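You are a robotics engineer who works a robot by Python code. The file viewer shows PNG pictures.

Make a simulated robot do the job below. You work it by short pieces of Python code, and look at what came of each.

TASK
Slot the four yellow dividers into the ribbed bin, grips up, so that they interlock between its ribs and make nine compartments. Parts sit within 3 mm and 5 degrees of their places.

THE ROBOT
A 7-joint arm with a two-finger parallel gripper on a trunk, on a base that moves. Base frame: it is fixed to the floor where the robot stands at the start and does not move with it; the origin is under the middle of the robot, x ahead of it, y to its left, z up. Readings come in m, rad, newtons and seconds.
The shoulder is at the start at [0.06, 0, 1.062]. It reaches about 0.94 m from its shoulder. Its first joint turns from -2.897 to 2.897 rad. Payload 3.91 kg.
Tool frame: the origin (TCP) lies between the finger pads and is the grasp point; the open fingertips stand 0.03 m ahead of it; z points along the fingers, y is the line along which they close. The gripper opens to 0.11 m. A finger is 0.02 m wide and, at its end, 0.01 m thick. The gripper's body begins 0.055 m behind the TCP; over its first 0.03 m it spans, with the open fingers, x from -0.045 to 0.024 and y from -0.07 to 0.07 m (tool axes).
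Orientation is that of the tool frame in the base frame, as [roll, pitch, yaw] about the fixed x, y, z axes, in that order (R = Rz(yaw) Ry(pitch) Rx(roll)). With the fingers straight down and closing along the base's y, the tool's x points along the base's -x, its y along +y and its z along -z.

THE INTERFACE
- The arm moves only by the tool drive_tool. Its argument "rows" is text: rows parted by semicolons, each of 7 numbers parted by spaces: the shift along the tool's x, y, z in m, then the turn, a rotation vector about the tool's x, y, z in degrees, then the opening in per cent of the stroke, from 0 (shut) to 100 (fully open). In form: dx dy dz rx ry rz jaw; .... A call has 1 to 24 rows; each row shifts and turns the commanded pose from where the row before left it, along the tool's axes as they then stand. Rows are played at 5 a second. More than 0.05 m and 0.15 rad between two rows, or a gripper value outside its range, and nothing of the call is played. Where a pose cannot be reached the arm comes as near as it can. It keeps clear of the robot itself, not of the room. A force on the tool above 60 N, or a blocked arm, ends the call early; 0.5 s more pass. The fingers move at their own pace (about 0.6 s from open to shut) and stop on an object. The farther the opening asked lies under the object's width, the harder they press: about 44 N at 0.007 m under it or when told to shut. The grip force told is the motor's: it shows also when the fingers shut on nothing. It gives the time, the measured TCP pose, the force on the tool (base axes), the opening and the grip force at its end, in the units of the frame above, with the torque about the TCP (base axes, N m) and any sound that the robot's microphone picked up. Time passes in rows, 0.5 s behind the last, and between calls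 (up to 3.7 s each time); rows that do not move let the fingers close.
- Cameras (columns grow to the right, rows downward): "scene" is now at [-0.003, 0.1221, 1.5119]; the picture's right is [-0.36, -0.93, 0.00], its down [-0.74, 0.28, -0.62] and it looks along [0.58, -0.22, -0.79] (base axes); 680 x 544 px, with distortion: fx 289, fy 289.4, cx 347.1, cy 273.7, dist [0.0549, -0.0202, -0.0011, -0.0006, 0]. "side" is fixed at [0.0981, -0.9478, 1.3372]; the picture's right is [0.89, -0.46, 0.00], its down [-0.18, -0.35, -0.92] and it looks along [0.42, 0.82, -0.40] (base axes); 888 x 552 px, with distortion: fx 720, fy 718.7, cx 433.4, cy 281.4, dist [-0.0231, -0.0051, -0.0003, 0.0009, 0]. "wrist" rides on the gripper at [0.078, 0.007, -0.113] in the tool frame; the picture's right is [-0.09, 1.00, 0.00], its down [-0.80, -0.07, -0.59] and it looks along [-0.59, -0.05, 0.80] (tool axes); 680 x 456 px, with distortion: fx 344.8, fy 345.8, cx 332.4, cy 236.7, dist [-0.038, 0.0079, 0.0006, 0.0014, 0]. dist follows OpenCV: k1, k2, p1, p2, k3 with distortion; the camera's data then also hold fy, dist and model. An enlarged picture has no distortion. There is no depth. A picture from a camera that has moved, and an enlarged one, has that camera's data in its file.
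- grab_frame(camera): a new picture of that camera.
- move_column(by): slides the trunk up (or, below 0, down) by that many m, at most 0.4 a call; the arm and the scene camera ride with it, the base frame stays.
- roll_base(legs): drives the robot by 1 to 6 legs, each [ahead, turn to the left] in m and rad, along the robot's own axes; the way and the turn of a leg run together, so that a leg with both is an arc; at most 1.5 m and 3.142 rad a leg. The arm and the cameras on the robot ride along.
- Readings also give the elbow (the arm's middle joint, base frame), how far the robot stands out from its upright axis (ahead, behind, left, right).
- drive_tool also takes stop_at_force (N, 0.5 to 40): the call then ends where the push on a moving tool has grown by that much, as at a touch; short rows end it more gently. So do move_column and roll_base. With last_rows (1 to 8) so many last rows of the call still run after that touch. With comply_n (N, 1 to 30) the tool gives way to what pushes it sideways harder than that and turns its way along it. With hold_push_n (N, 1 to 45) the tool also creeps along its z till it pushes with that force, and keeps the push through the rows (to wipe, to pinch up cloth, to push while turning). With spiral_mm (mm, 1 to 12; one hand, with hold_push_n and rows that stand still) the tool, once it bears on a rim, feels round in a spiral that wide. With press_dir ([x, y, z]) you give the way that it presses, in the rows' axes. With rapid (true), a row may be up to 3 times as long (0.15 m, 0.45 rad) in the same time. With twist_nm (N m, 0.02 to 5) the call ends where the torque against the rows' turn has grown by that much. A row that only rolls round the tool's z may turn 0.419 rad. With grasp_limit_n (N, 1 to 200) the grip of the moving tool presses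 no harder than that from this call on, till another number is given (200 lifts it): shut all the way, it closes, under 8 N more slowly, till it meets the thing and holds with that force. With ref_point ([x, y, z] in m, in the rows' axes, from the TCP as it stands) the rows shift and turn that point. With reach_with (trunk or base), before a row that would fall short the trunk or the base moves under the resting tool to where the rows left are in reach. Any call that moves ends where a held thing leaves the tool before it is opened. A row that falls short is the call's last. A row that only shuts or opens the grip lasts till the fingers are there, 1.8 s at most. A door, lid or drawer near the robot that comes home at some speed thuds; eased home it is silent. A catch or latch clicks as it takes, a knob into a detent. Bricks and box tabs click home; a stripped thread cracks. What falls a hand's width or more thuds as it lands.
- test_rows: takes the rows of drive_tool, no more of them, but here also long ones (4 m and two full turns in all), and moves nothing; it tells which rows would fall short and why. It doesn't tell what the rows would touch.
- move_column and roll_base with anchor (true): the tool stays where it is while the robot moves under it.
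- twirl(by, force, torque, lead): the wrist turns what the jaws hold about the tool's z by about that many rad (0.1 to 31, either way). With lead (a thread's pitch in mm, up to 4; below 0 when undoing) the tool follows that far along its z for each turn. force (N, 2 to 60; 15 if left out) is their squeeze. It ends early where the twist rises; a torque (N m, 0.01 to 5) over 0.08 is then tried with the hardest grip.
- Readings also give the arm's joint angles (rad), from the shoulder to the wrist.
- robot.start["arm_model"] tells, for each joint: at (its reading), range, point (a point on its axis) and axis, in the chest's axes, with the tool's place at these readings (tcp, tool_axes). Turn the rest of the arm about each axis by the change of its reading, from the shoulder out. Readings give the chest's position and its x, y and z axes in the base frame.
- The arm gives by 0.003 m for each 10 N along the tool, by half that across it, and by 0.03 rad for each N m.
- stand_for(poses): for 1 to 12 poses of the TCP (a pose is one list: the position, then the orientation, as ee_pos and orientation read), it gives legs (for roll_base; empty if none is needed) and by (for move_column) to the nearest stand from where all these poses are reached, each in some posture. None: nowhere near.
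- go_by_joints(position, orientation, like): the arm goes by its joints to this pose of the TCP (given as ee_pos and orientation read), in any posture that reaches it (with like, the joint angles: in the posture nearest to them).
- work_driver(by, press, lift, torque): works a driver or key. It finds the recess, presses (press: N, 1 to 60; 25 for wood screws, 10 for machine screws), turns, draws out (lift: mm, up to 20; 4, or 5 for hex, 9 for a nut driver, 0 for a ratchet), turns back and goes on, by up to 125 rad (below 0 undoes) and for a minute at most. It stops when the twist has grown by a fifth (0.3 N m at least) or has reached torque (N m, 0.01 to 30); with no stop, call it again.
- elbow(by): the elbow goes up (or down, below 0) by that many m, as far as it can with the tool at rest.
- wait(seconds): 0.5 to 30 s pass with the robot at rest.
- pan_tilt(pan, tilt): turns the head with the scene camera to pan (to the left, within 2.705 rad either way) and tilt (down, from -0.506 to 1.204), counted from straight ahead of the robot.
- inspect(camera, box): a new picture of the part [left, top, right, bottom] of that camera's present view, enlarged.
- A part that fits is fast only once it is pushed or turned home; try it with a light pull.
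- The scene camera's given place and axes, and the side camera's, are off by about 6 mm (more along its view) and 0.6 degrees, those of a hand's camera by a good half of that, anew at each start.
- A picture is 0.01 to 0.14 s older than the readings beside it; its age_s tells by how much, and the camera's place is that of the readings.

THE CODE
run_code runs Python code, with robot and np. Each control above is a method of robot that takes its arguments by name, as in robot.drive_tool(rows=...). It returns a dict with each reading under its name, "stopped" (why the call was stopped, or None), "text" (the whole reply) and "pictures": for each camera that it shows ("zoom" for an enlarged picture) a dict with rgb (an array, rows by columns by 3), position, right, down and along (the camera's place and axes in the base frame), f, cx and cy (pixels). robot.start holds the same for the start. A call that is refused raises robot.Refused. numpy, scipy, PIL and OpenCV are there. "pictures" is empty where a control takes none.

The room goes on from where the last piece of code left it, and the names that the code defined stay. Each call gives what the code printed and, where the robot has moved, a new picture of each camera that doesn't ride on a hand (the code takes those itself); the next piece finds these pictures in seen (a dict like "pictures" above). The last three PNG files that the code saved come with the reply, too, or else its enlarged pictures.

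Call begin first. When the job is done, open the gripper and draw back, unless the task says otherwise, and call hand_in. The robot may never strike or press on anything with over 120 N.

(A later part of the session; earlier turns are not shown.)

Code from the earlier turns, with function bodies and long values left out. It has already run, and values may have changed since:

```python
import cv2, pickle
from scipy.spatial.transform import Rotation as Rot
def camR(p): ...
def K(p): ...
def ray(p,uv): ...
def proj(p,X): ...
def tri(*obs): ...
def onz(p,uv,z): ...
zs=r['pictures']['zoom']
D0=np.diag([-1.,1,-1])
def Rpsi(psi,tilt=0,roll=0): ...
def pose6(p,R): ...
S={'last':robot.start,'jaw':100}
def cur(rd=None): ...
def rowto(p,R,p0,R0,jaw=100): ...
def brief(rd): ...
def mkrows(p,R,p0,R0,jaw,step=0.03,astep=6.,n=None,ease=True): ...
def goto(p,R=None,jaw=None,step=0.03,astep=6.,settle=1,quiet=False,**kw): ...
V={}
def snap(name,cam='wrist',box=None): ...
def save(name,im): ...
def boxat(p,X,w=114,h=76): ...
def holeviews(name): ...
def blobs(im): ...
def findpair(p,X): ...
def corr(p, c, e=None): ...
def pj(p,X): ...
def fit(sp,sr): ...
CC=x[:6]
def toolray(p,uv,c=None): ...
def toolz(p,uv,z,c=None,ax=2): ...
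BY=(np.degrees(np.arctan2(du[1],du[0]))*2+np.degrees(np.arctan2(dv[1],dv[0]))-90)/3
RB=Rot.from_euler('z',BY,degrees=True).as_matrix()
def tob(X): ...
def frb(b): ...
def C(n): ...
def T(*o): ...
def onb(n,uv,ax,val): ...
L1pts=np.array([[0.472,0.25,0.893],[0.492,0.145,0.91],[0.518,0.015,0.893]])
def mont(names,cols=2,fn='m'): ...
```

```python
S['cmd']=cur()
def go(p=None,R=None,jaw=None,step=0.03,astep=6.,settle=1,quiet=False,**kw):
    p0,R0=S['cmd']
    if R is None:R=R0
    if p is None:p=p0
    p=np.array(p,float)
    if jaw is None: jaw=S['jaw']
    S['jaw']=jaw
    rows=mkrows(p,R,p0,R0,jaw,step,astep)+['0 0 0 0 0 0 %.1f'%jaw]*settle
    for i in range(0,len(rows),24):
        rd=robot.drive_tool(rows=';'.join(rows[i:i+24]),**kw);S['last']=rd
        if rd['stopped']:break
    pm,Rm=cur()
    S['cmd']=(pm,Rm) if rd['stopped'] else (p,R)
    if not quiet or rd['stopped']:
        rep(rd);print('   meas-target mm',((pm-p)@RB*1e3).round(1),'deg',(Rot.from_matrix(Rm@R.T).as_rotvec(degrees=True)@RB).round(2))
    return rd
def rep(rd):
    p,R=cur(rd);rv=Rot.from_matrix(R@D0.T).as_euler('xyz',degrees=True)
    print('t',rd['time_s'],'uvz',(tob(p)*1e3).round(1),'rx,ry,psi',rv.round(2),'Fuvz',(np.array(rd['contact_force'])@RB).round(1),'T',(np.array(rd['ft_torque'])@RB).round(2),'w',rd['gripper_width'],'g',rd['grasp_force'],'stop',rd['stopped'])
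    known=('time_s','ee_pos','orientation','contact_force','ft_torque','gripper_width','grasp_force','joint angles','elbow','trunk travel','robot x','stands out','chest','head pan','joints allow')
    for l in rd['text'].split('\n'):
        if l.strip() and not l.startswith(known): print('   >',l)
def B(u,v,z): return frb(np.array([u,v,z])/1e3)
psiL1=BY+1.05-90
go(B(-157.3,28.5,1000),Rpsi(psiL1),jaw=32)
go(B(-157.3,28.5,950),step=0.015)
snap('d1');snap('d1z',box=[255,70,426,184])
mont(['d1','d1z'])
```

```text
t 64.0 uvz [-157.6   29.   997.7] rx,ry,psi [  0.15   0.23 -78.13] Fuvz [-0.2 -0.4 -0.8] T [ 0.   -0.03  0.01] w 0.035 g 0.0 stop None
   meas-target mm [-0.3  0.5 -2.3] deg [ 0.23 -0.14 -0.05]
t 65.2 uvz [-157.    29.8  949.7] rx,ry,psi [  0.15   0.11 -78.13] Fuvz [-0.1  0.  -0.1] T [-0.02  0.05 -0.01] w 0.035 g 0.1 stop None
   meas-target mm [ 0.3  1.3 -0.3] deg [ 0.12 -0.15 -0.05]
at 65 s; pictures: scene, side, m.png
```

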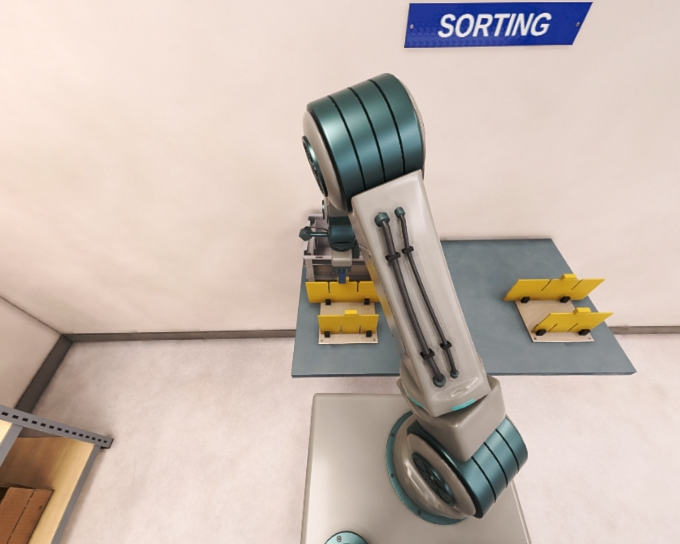

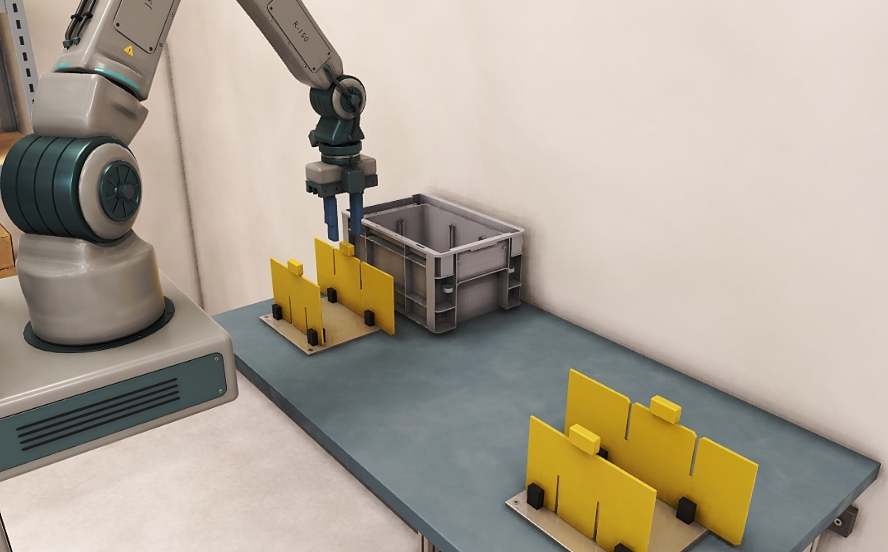

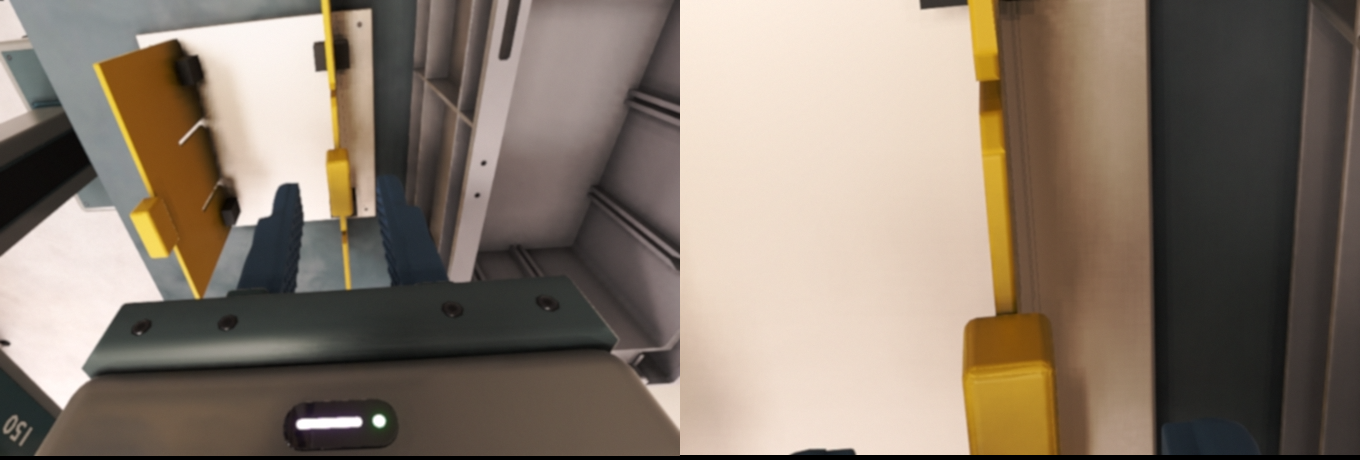

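```python
def ortho(p,O,ex,ey,xr,yr,res=0.2,grid=10,lines=True):
    # image columns along ex, rows along ey; ranges in mm
    xs=np.arange(xr[0],xr[1],res);ys=np.arange(yr[0],yr[1],res)
    X,Y=np.meshgrid(xs,ys);P=O+X[...,None]*ex/1e3+Y[...,None]*ey/1e3
    Xc=(P-p['position'])@camR(p).T;a=Xc[...,0]/Xc[...,2];b=Xc[...,1]/Xc[...,2]
    if 'dist' in p:
        k1,k2,p1,p2,k3=p['dist'];r2=a*a+b*b;s=1+k1*r2+k2*r2*r2
        a,b=a*s+2*p1*a*b+p2*(r2+2*a*a),b*s+p1*(r2+2*b*b)+2*p2*a*b
    im=cv2.remap(p['rgb'],(p['f']*a+p['cx']).astype(np.float32),(p.get('fy',p['f'])*b+p['cy']).astype(np.float32),cv2.INTER_CUBIC)
    raw=im.copy()
    if grid:
        ov=im.copy()
        for g in np.arange(np.ceil(xr[0]/grid)*grid,xr[1],grid):
            c=int(round((g-xr[0])/res));cv2.line(ov,(c,0),(c,im.shape[0] if lines else 8),(255,0,0) if g==0 else (0,120,255),1);cv2.putText(im,'%d'%g,(c+2,12),0,0.4,(255,0,0),1);cv2.putText(ov,'%d'%g,(c+2,12),0,0.4,(255,0,0),1)
        for g in np.arange(np.ceil(yr[0]/grid)*grid,yr[1],grid):
            c=int(round((g-yr[0])/res));cv2.line(ov,(0,c),(im.shape[1] if lines else 8,c),(255,0,0) if g==0 else (0,120,255),1);cv2.putText(im,'%d'%g,(2,c-2),0,0.4,(255,0,0),1);cv2.putText(ov,'%d'%g,(2,c-2),0,0.4,(255,0,0),1)
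        im=cv2.addWeighted(im,0.5,ov,0.5,0)
    return im,raw,xs,ys
def toolortho(n,z,xr=(-30,85),yr=(-20,20),res=0.1,grid=5):
    p=corr(V[n],CC);R=p['R'];return ortho(p,p['tcp']+R[:,2]*z,R[:,0],R[:,1],xr,yr,res,grid)
def yellow(im):
    f=im.astype(float);return (np.minimum(f[...,0],f[...,1]*1.25)-f[...,2])/(f.max(-1)+10)
def edgeline(n,z,xs_):
    _,raw,xs,ys=toolortho(n,z);y=yellow(raw);out=[]
    for x0 in xs_:
        i=np.argmin(abs(xs-x0));col=y[:,i-5:i+5].mean(1);m=np.nonzero(col>0.5*(col.max()+np.median(col)))[0]
        out.append((x0,round(ys[m[0]],2),round(ys[m[-1]],2),round((ys[m[0]]+ys[m[-1]])/2,2)))
    return out
snap('d1z',box=[190,0,490,290])
a=toolortho('d1z',0.950-0.892,xr=(-50,85))[0];b=toolortho('d1z',0.950-0.910,xr=(-50,85))[0]
save('m',np.vstack([a,b]))
print(edgeline('d1z',0.058,[-27,25,30,50,60,70]),edgeline('d1z',0.04,[-10,0,10]))
```

```text
[(-27, np.float64(-6.3), np.float64(6.3), np.float64(0.0)), (25, np.float64(-0.9), np.float64(1.9), np.float64(0.5)), (30, np.float64(-1.0), np.float64(1.9), np.float64(0.45)), (50, np.float64(-1.1), np.float64(2.3), np.float64(0.6)), (60, np.float64(-1.8), np.float64(2.5), np.float64(0.35)), (70, np.float64(-1.1), np.float64(2.1), np.float64(0.5))] [(-10, np.float64(-5.3), np.float64(6.4), np.float64(0.55)), (0, np.float64(-5.1), np.float64(6.1), np.float64(0.5)), (10, np.float64(-5.2), np.float64(5.9), np.float64(0.35))]
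at 65 s; pictures: m.png
```

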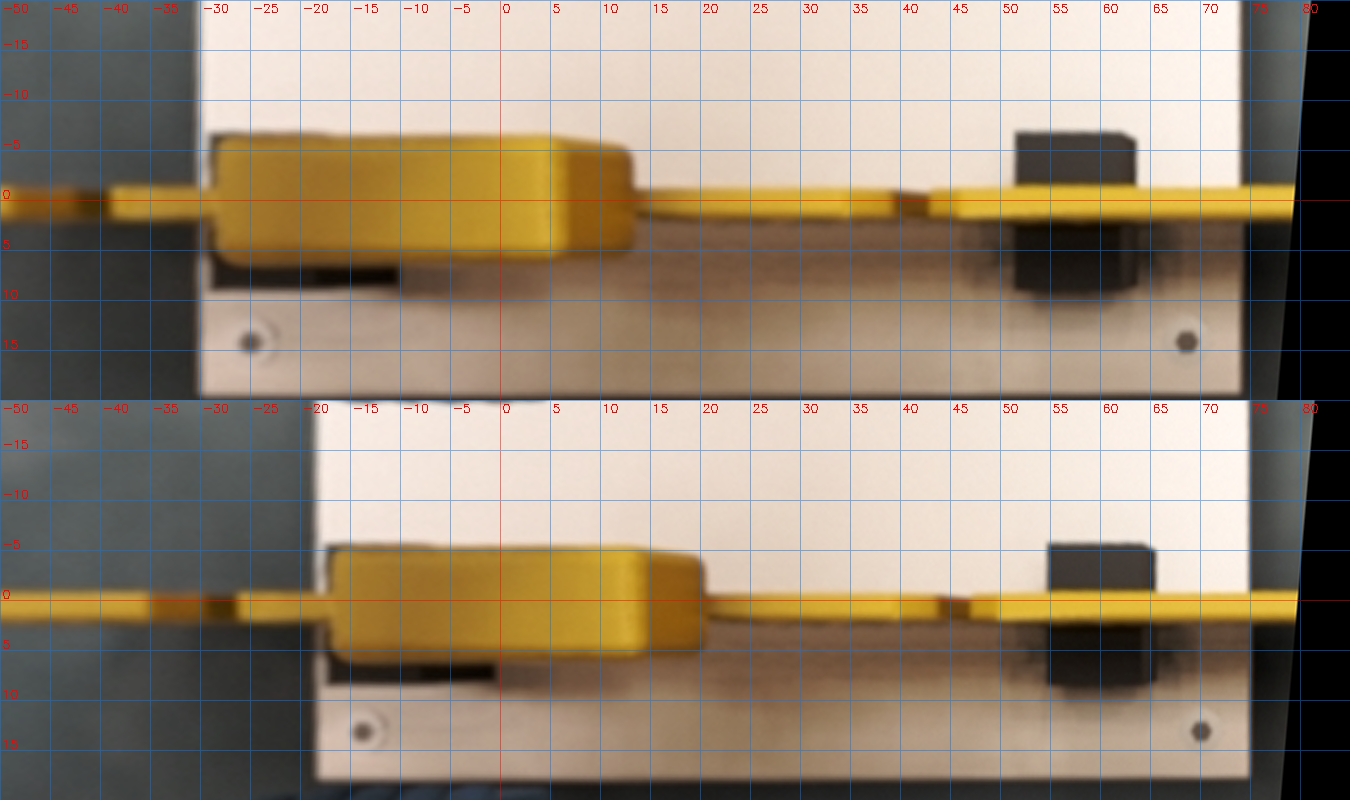

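```python
go(B(-156.9,27.1,903),step=0.01,stop_at_force=8)
snap('d2z',box=[190,0,490,290])
go(jaw=0,settle=4)
snap('d3z',box=[190,0,490,290]);snap('d3')
save('m',np.vstack([toolortho(n,0.011,xr=(-30,85))[0] for n in('d2z','d3z')]))
save('m2',V['d3']['rgb'])
```

```text
t 67.7 uvz [-157.5   27.   904. ] rx,ry,psi [  0.15   0.11 -78.13] Fuvz [-0.2 -0.1 -0.4] T [-0.02 -0.03  0.02] w 0.035 g 0.1 stop None
   meas-target mm [-0.6 -0.1  1. ] deg [ 0.12 -0.15 -0.05]
t 69.1 uvz [-157.4   27.1  903.8] rx,ry,psi [  0.15   0.11 -78.13] Fuvz [-0.1 -0.5  0.5] T [-0.02  0.01  0.01] w 0.0112 g 44.1 stop None
   > mean force: [0.19, -0.09, 0.03]
   meas-target mm [-0.5  0.   0.8] deg [ 0.12 -0.15 -0.05]
at 69 s; pictures: scene, side, m.png, m2.png
```

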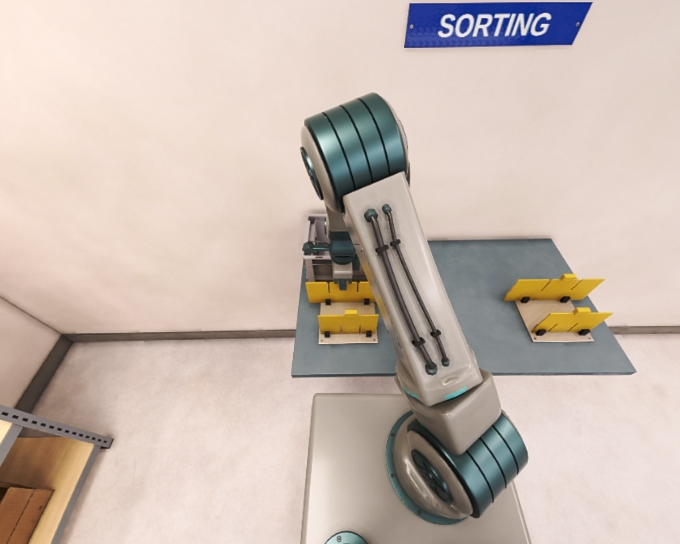

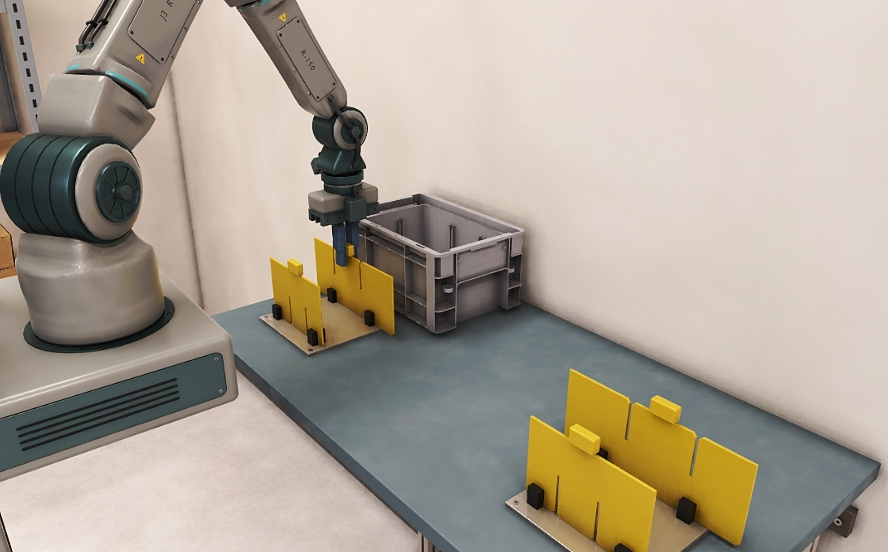

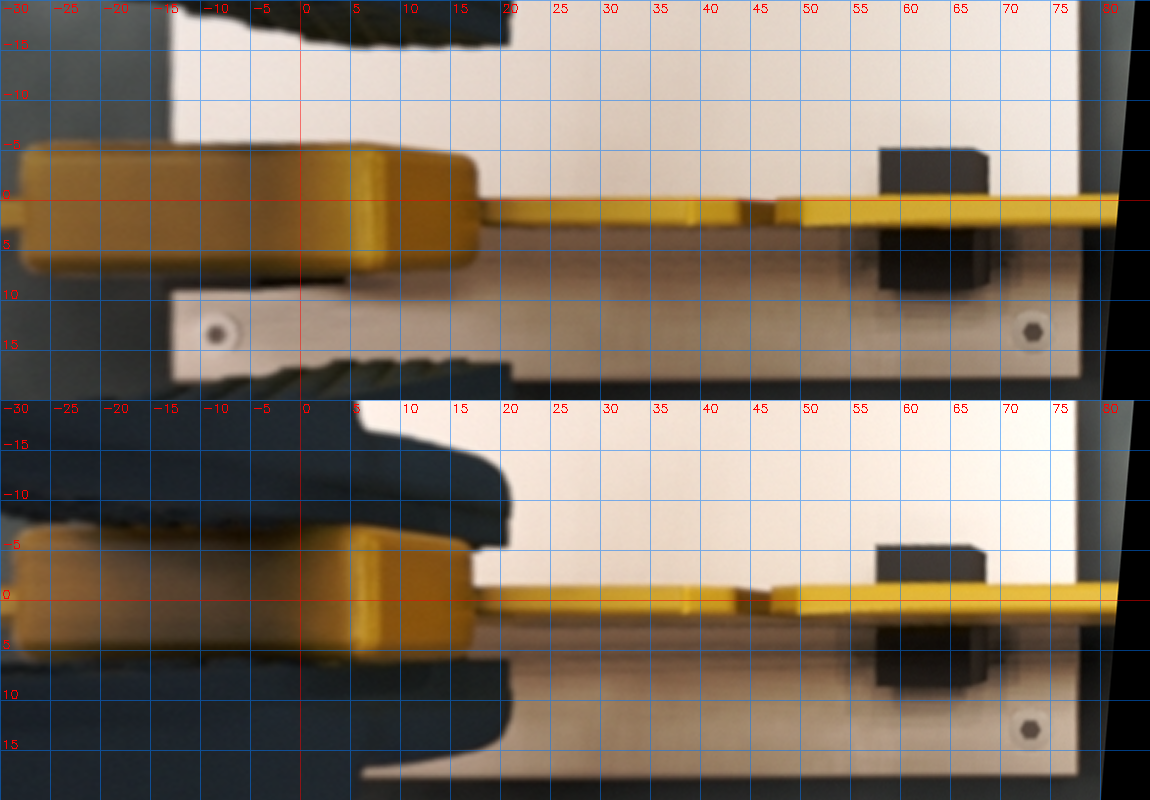

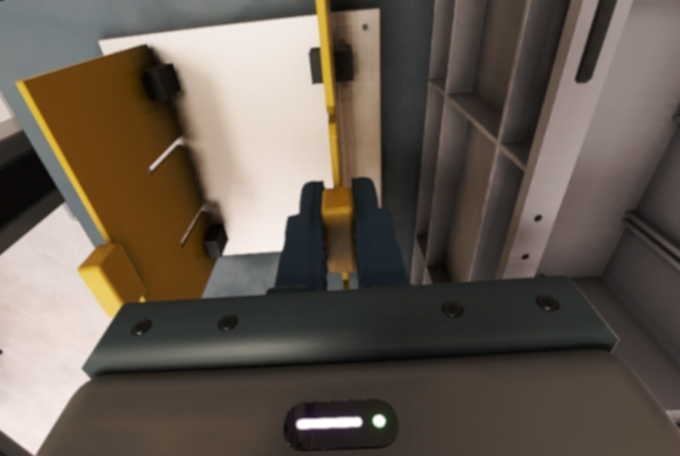

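```python
rd=go(B(-156.9,27.1,945),step=0.005,stop_at_force=10)
if not rd['stopped']:
    go(B(-156.9,27.1,1075),step=0.02,settle=3)
snap('d4z',box=[190,0,490,290])
save('m',np.vstack([toolortho(n,0.011,xr=(-30,85))[0] for n in('d3z','d4z')]))
```

```text
t 71.3 uvz [-156.7   27.3  946.7] rx,ry,psi [  0.26   0.11 -78.13] Fuvz [-0.1  0.  -0.1] T [-0.01  0.01  0.  ] w 0.0112 g 44.3 stop None
   meas-target mm [0.2 0.2 1.7] deg [ 0.12 -0.26 -0.05]
t 72.6 uvz [-156.8   28.4  999.2] rx,ry,psi [  0.15   0.11 -78.13] Fuvz [-0.5  0.3 -0.2] T [-0.06 -0.03 -0.01] w 0.0 g 34.1 stop stopped in row 5: the held thing left the tool; the commanded pose is now the measured one
   > stopped in row 5: the held thing left the tool; the commanded pose is now the measured one
   meas-target mm [  0.1   1.3 -75.8] deg [ 0.12 -0.15 -0.05]
at 73 s; pictures: scene, side, m.png
```

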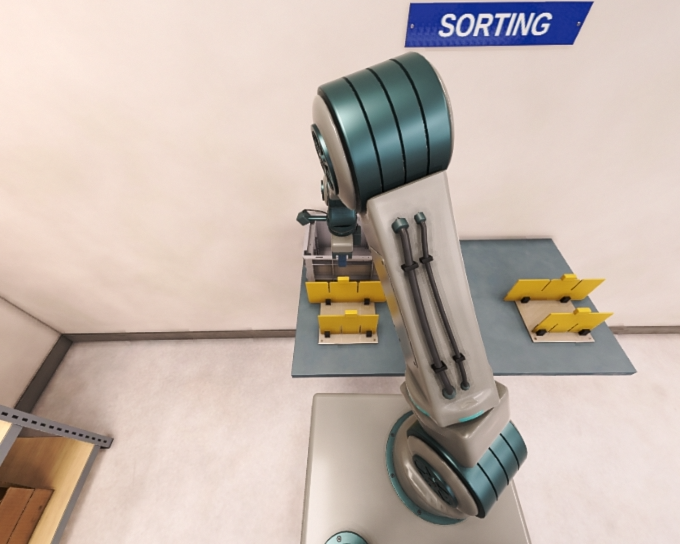

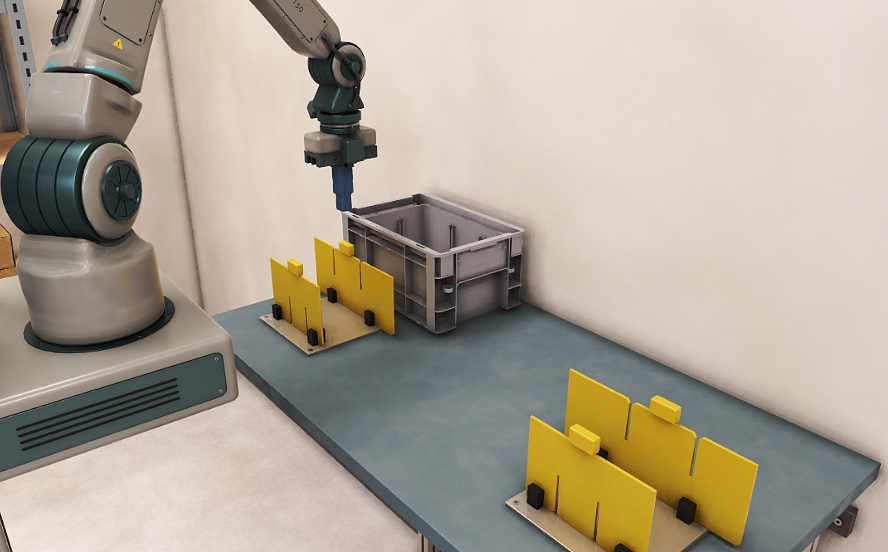

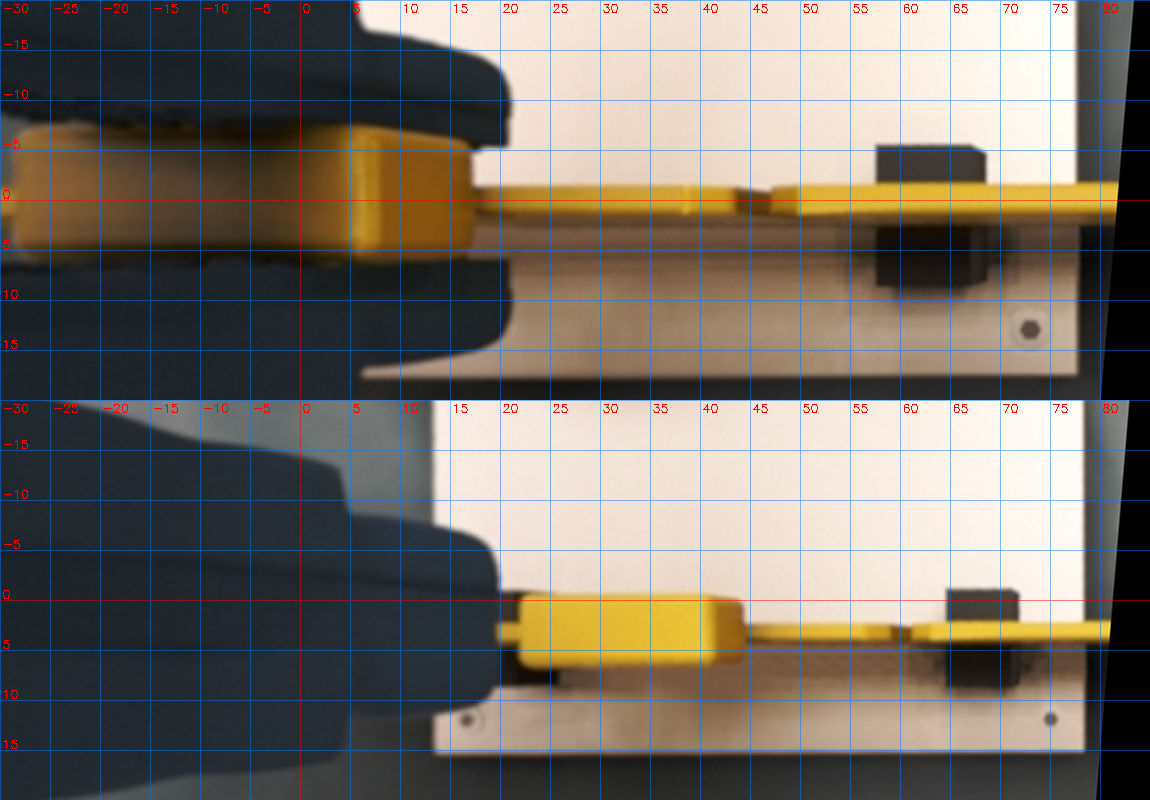

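```python
print(S['last']['text'])
p=snap('e_side','side',[240,170,540,370])
d=np.abs(p['rgb'].astype(int)-zs['rgb'].astype(int)).clip(0,85).astype(np.uint8)*3
save('m',np.vstack([p['rgb'],d]))
snap('e1');save('m2',V['e1']['rgb'])
```

```text
time_s: 72.6
ee_pos: [0.4895, 0.1469, 0.9992]
orientation: [3.139, -0.002, 1.778]
contact_force: [-0.5, 0.2, -0.2]
ft_torque: [-0.05, -0.04, -0.01]
gripper_width: 0.0
grasp_force: 34.1
joint angles: [-0.705, 0.499, -0.417, 1.955, 0.293, 0.744, 1.658]
elbow: [0.2423, 0.0573, 1.4385]
joints allow a turn about the tool's z of: [2.094, -5.76]
trunk travel left (down, up): [-0.566, 0.044]
robot x, y, heading: [0.034, -0.1099, 0.176]
stands out: [0.55, 0.257, 0.271, 0.258]
chest position: [0.0349, -0.1062, 1.1215]
chest axes: [[0.984, 0.178, -0.0006], [-0.178, 0.984, -0.0005], [0.0005, 0.0006, 1.0]]
head pan, tilt: [0.002, 0.902]
stopped in row 5: the held thing left the tool; the commanded pose is now the measured one
at 73 s; pictures: m.png, m2.png
```

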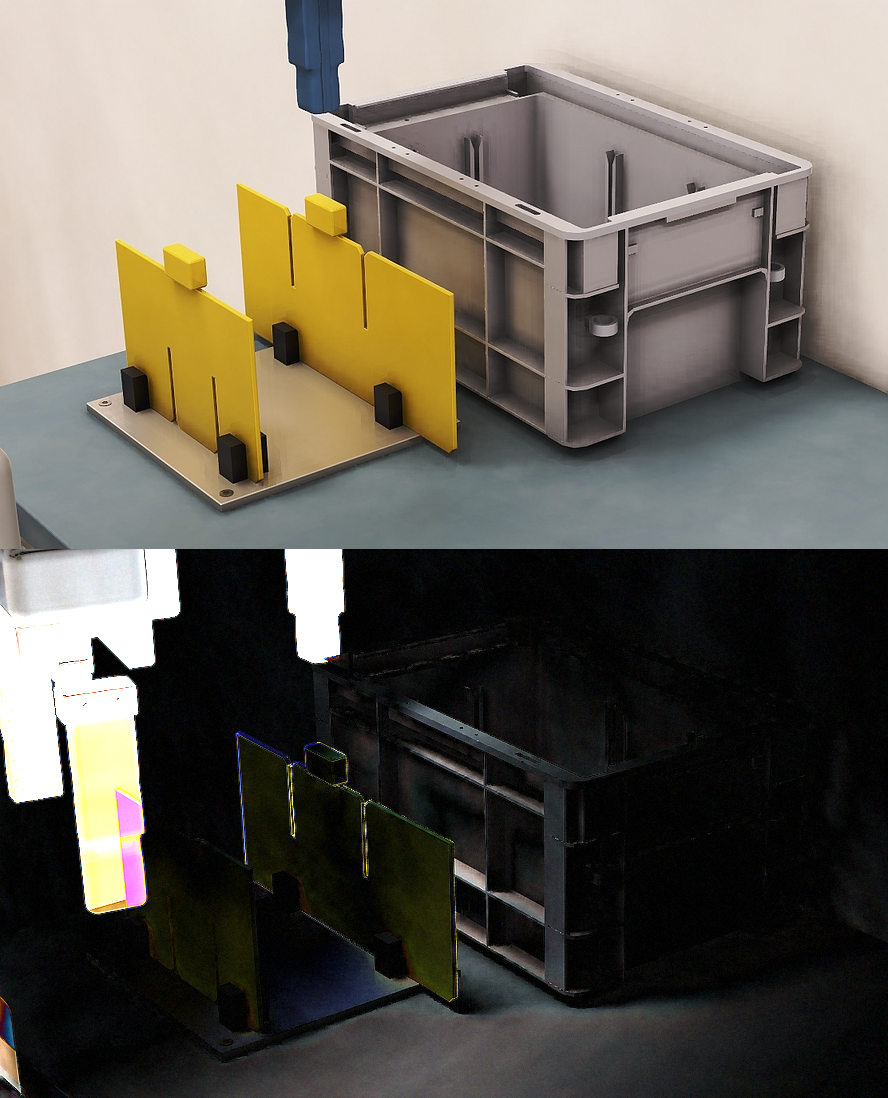

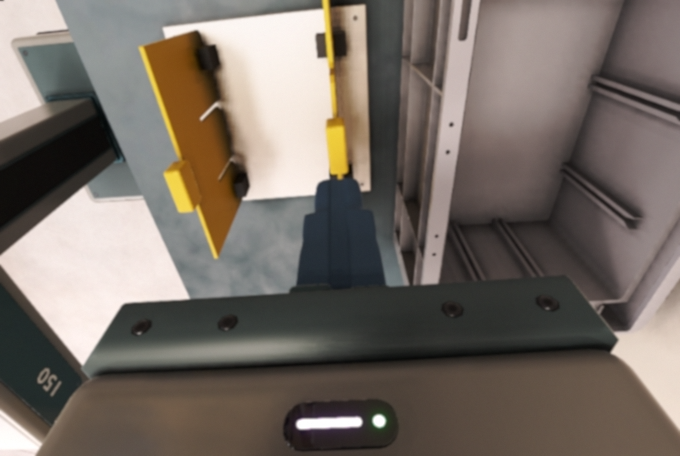

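```python
go(B(-157.2,28.5,1000),Rpsi(psiL1),jaw=32,settle=3)
go(B(-157.2,28.5,950),step=0.015,settle=3)
go(B(-157.2,28.5,902),step=0.01,stop_at_force=8,settle=3)
def mw(s=1.5):
    rd=robot.wait(seconds=s);S['last']=rd;rep(rd);return rd
mw()
snap('e2z',box=[190,0,490,290])
go(jaw=0,settle=5)
snap('e3z',box=[190,0,490,290])
go(B(-157.2,28.5,912),step=0.003,stop_at_force=10,settle=2)
snap('e4z',box=[190,0,490,290])
mw(3)
snap('e5z',box=[190,0,490,290])
save('m',np.vstack([toolortho(n,0.010,xr=(-30,85),yr=(-14,14))[0] for n in('e2z','e3z','e4z','e5z')]))
p=snap('e_side2','side',[280,190,420,350]);save('m2',p['rgb'])
```

```text
t 73.5 uvz [-157.8   28.1 1002.5] rx,ry,psi [  0.26   0.11 -78.13] Fuvz [-0.4 -0.3  0.2] T [-0.   -0.02  0.  ] w 0.0351 g 0.0 stop None
   > mean force: [0.05, 0.05, -0.11]
   meas-target mm [-0.6 -0.4  2.5] deg [ 0.12 -0.26 -0.05]
t 75.0 uvz [-156.9   29.   950. ] rx,ry,psi [  0.26   0.11 -78.13] Fuvz [-0.2 -0.3  0.6] T [-0.02 -0.01  0.  ] w 0.0351 g 0.1 stop None
   > mean force: [0.38, 0.46, 0.23]
   meas-target mm [0.3 0.5 0. ] deg [ 0.12 -0.26 -0.05]
t 77.7 uvz [-158.1   28.8  904.9] rx,ry,psi [  0.26   0.11 -78.13] Fuvz [-0.3  0.4  0.6] T [-0.01  0.03  0.03] w 0.0351 g 0.1 stop None
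   > mean force: [-0.06, 0.12, -0.21]
   meas-target mm [-0.9  0.3  2.9] deg [ 0.12 -0.26 -0.05]
t 79.2 uvz [-158.1   28.8  905. ] rx,ry,psi [  0.26   0.11 -78.13] Fuvz [ 0.1 -0.  -0.4] T [ 0.01 -0.01 -0.03] w 0.0351 g 0.0 stop None
   > mean force: [0.03, -0.08, -0.06]
t 80.8 uvz [-158.6   28.9  904.9] rx,ry,psi [  0.15   0.11 -78.13] Fuvz [ 0.1 -0.2  0.8] T [ 0.02 -0.01  0.03] w 0.0112 g 44.1 stop None
   > mean force: [-0.11, -0.04, 0.15]
   meas-target mm [-1.4  0.4  2.9] deg [ 0.12 -0.15 -0.05]
t 82.2 uvz [-156.6   27.6  915. ] rx,ry,psi [  0.15   0.11 -78.13] Fuvz [-0.   0.8 -0.5] T [0. 0. 0.] w 0.0112 g 44.1 stop None
   > mean force: [-0.18, 0.02, -0.48]
   meas-target mm [ 0.6 -0.9  3. ] deg [ 0.12 -0.15 -0.05]
t 85.2 uvz [-156.5   27.7  915. ] rx,ry,psi [  0.15   0.11 -78.13] Fuvz [-0.1  0.7 -0.6] T [-0.01 -0.01  0.  ] w 0.0112 g 44.1 stop None
   > mean force: [-0.04, 0.1, -0.74]
at 85 s; pictures: scene, side, m.png, m2.png
```

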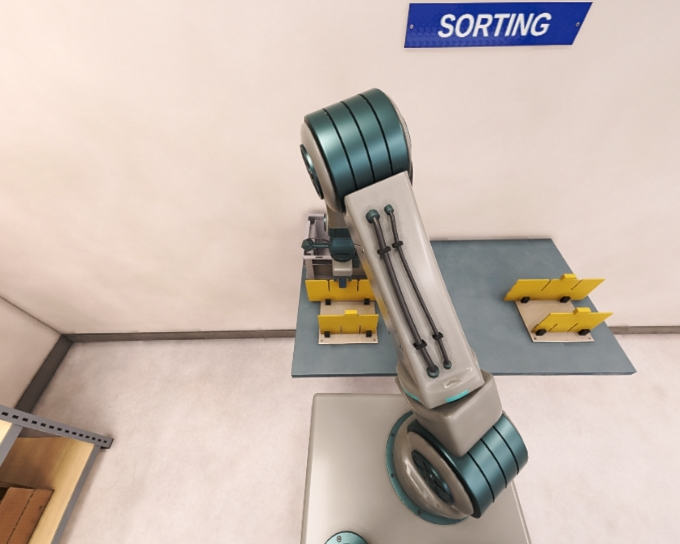

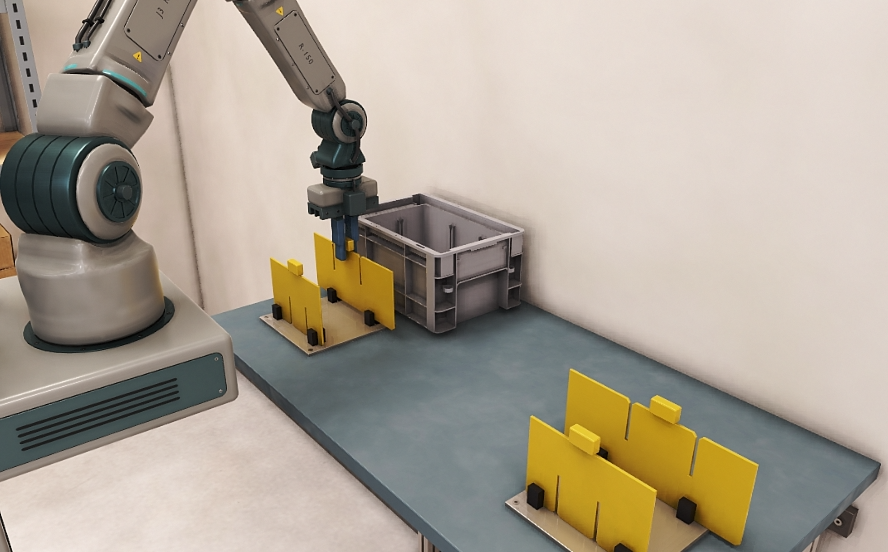

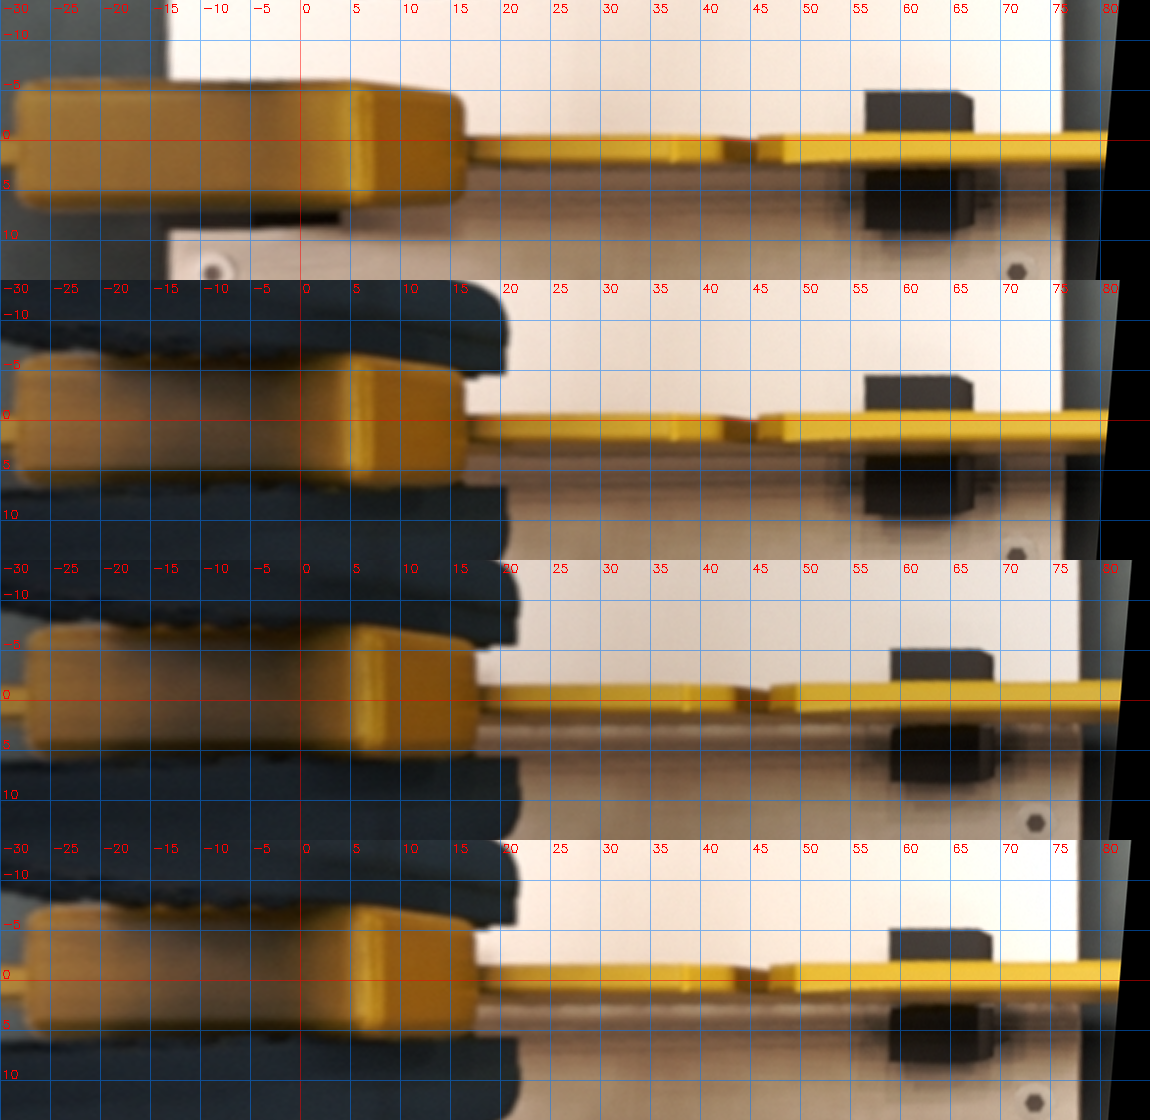

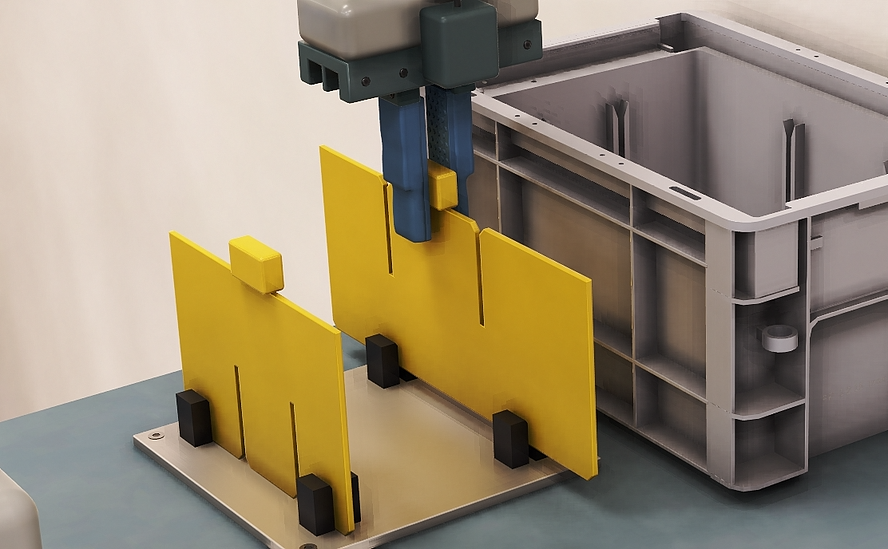

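```python
# fixed camera-in-tool transform from all wrist pictures
ws=[p for p in V.values() if p['cam']=='wrist']
ts=np.array([p['R'].T@(p['position']-p['tcp']) for p in ws]);rs=Rot.from_matrix([p['R'].T@camR(p).T for p in ws])
print(ts.mean(0)*1e3,ts.std(0)*1e3,(rs*rs.mean().inv()).as_rotvec().std(0)*1e3)
Rn=rs.mean().as_matrix();tCT=ts.mean(0)+Rn@CC[:3];RCT=Rn@Rot.from_rotvec(CC[3:]).as_matrix()
def camat(p,tcp,R):
    q=dict(p);q['position']=tcp+R@tCT;q['right'],q['down'],q['along']=(R@RCT).T;return q
def toolortho(n,z,xr=(-30,85),yr=(-20,20),res=0.1,grid=5):
    p=camat(V[n],np.zeros(3),np.eye(3));I=np.eye(3);return ortho(p,I[2]*z,I[0],I[1],xr,yr,res,grid)
S['cmd']=(S['cmd'][0]+[0,0,0.002],S['cmd'][1])
names=['e3z','e5z']
for z in(935,960,1000):
    rd=go(B(-157.2,28.5,z),step=0.005,settle=3)
    if rd['stopped']:break
    snap('f%d'%z,box=[190,0,490,290]);names.append('f%d'%z)
save('m',np.vstack([toolortho(n,0.012,xr=(-30,85),yr=(-10,10))[0] for n in names]))
```

```text
[  78.6434    7.4515 -113.4397] [1.0041 0.6625 0.873 ] [1.403  1.3034 1.2805]
t 86.9 uvz [-157.5   28.3  934.2] rx,ry,psi [  0.26   0.11 -78.13] Fuvz [ 0.7 -0.5 -0.5] T [-0.03  0.01 -0.02] w 0.0112 g 44.4 stop None
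   > mean force: [0.19, -0.04, -0.65]
   meas-target mm [-0.3 -0.2 -0.8] deg [ 0.12 -0.26 -0.05]
t 88.6 uvz [-157.2   28.7  958.6] rx,ry,psi [  0.26   0.11 -78.13] Fuvz [-0.9 -0.  -0.3] T [-0.01  0.    0.  ] w 0.0112 g 44.1 stop None
   > mean force: [-0.02, -0.14, -0.67]
   meas-target mm [ 0.   0.2 -1.4] deg [ 0.12 -0.26 -0.05]
t 91.1 uvz [-157.5   29.   998.9] rx,ry,psi [  0.15   0.11 -78.13] Fuvz [-0.2  0.9 -1.1] T [ 0.03 -0.01  0.  ] w 0.0111 g 43.9 stop None
   > mean force: [-0.08, -0.18, -0.81]
   meas-target mm [-0.3  0.5 -1.1] deg [ 0.12 -0.15 -0.05]
at 91 s; pictures: scene, side, m.png
```

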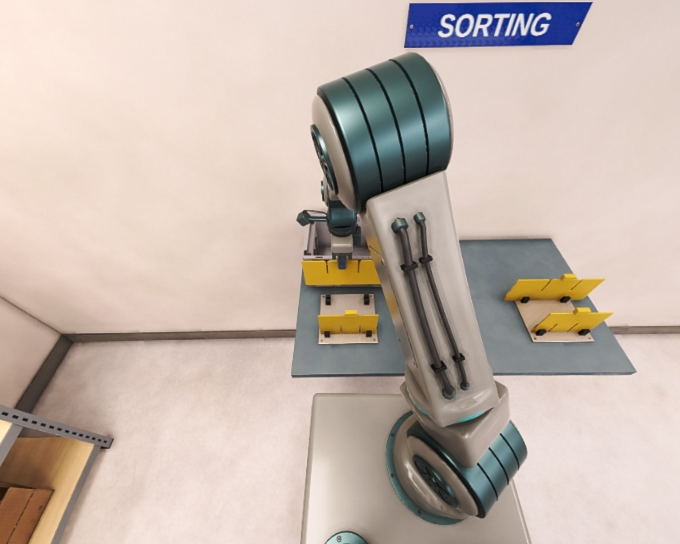

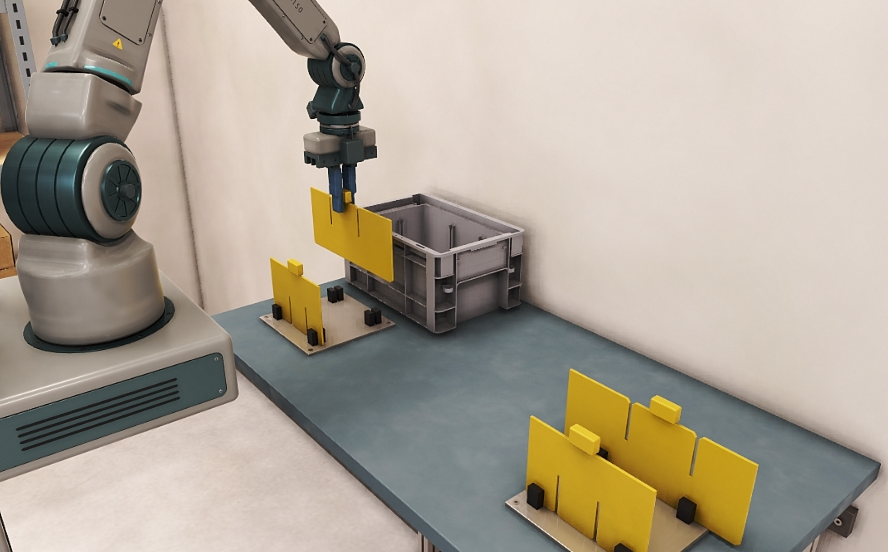

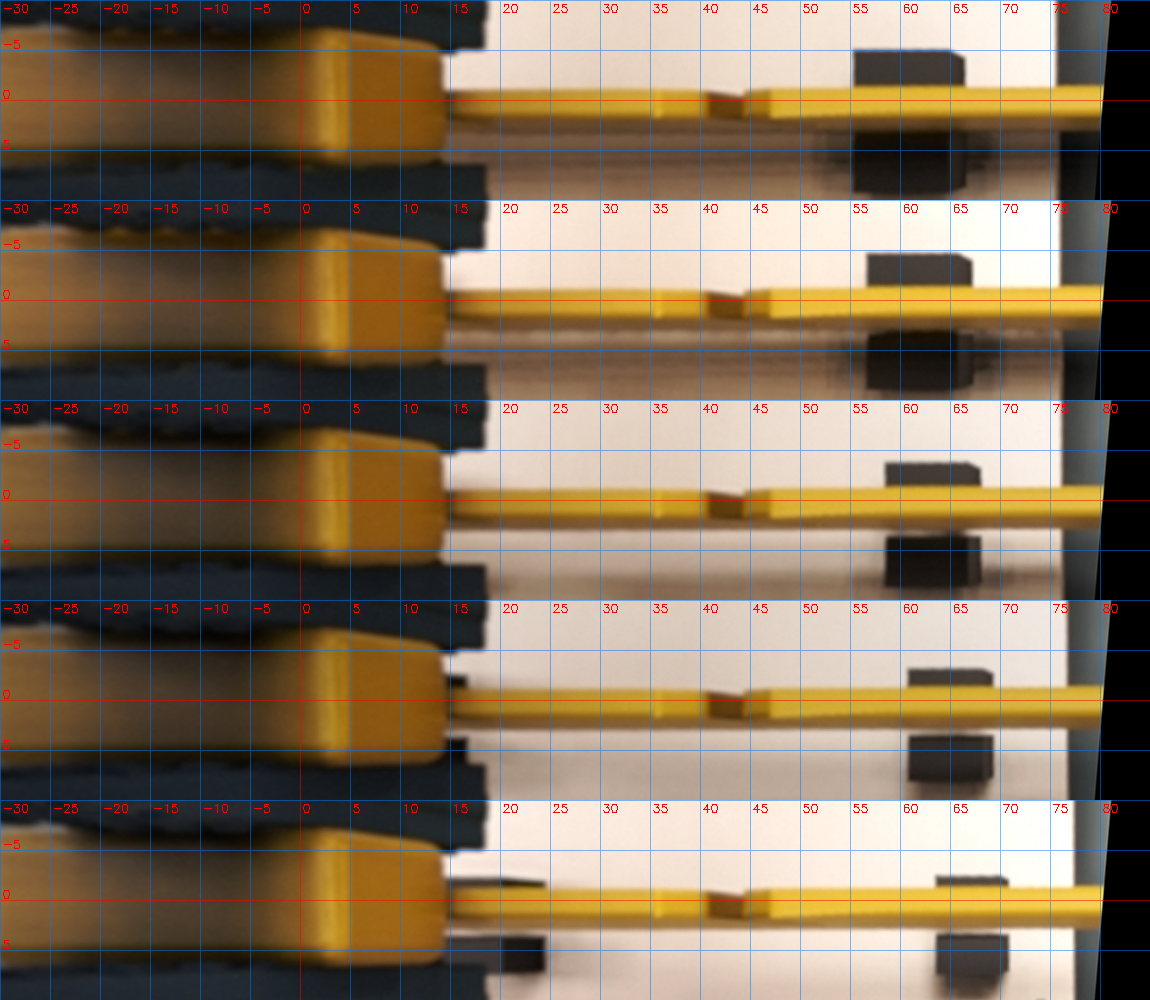

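```python
rd=go(B(-157.2,28.5,1070),step=0.008,settle=2)
snap('g1z',box=[190,0,490,290])
if not rd['stopped']:
    rd=go(B(-150,10,1070),Rpsi(BY),astep=4,settle=0)
if not rd['stopped']:
    rd=go(B(-140,-12.4,1070),Rpsi(BY+90),astep=4,settle=3)
snap('g2z',box=[190,0,490,290])
print(rd['joint angles'])
save('m',np.vstack([toolortho(n,0.012,xr=(-30,85),yr=(-10,10))[0] for n in ['f1000','g1z','g2z']]))
```

```text
t 93.7 uvz [-158.2   28.6 1069.3] rx,ry,psi [  0.26   0.11 -78.13] Fuvz [ 0.5  0.1 -1.5] T [ 0.02 -0.01  0.04] w 0.0111 g 43.6 stop None
   > mean force: [0.0, -0.15, -0.77]
   meas-target mm [-1.   0.1 -0.7] deg [ 0.12 -0.26 -0.05]
t 98.8 uvz [-149.8    7.4 1069.7] rx,ry,psi [ 0.21 -0.11 10.86] Fuvz [ 0.8 -0.2  0.1] T [0.   0.01 0.03] w 0.0111 g 44.3 stop None
   meas-target mm [ 0.2 -2.6 -0.3] deg [ 0.21 -0.11 -0.01]
t 104.3 uvz [-140.7  -12.4 1070.4] rx,ry,psi [  0.21   0.11 100.59] Fuvz [-0.2 -1.  -0.9] T [-0.01  0.    0.  ] w 0.0111 g 44.4 stop None
   > mean force: [-0.1, 0.02, -0.76]
   meas-target mm [-0.7 -0.   0.4] deg [-0.11  0.21 -0.29]
[-0.141, 0.367, 0.164, 1.88, -0.077, 0.902, -1.234]
at 104 s; pictures: scene, side, m.png
```

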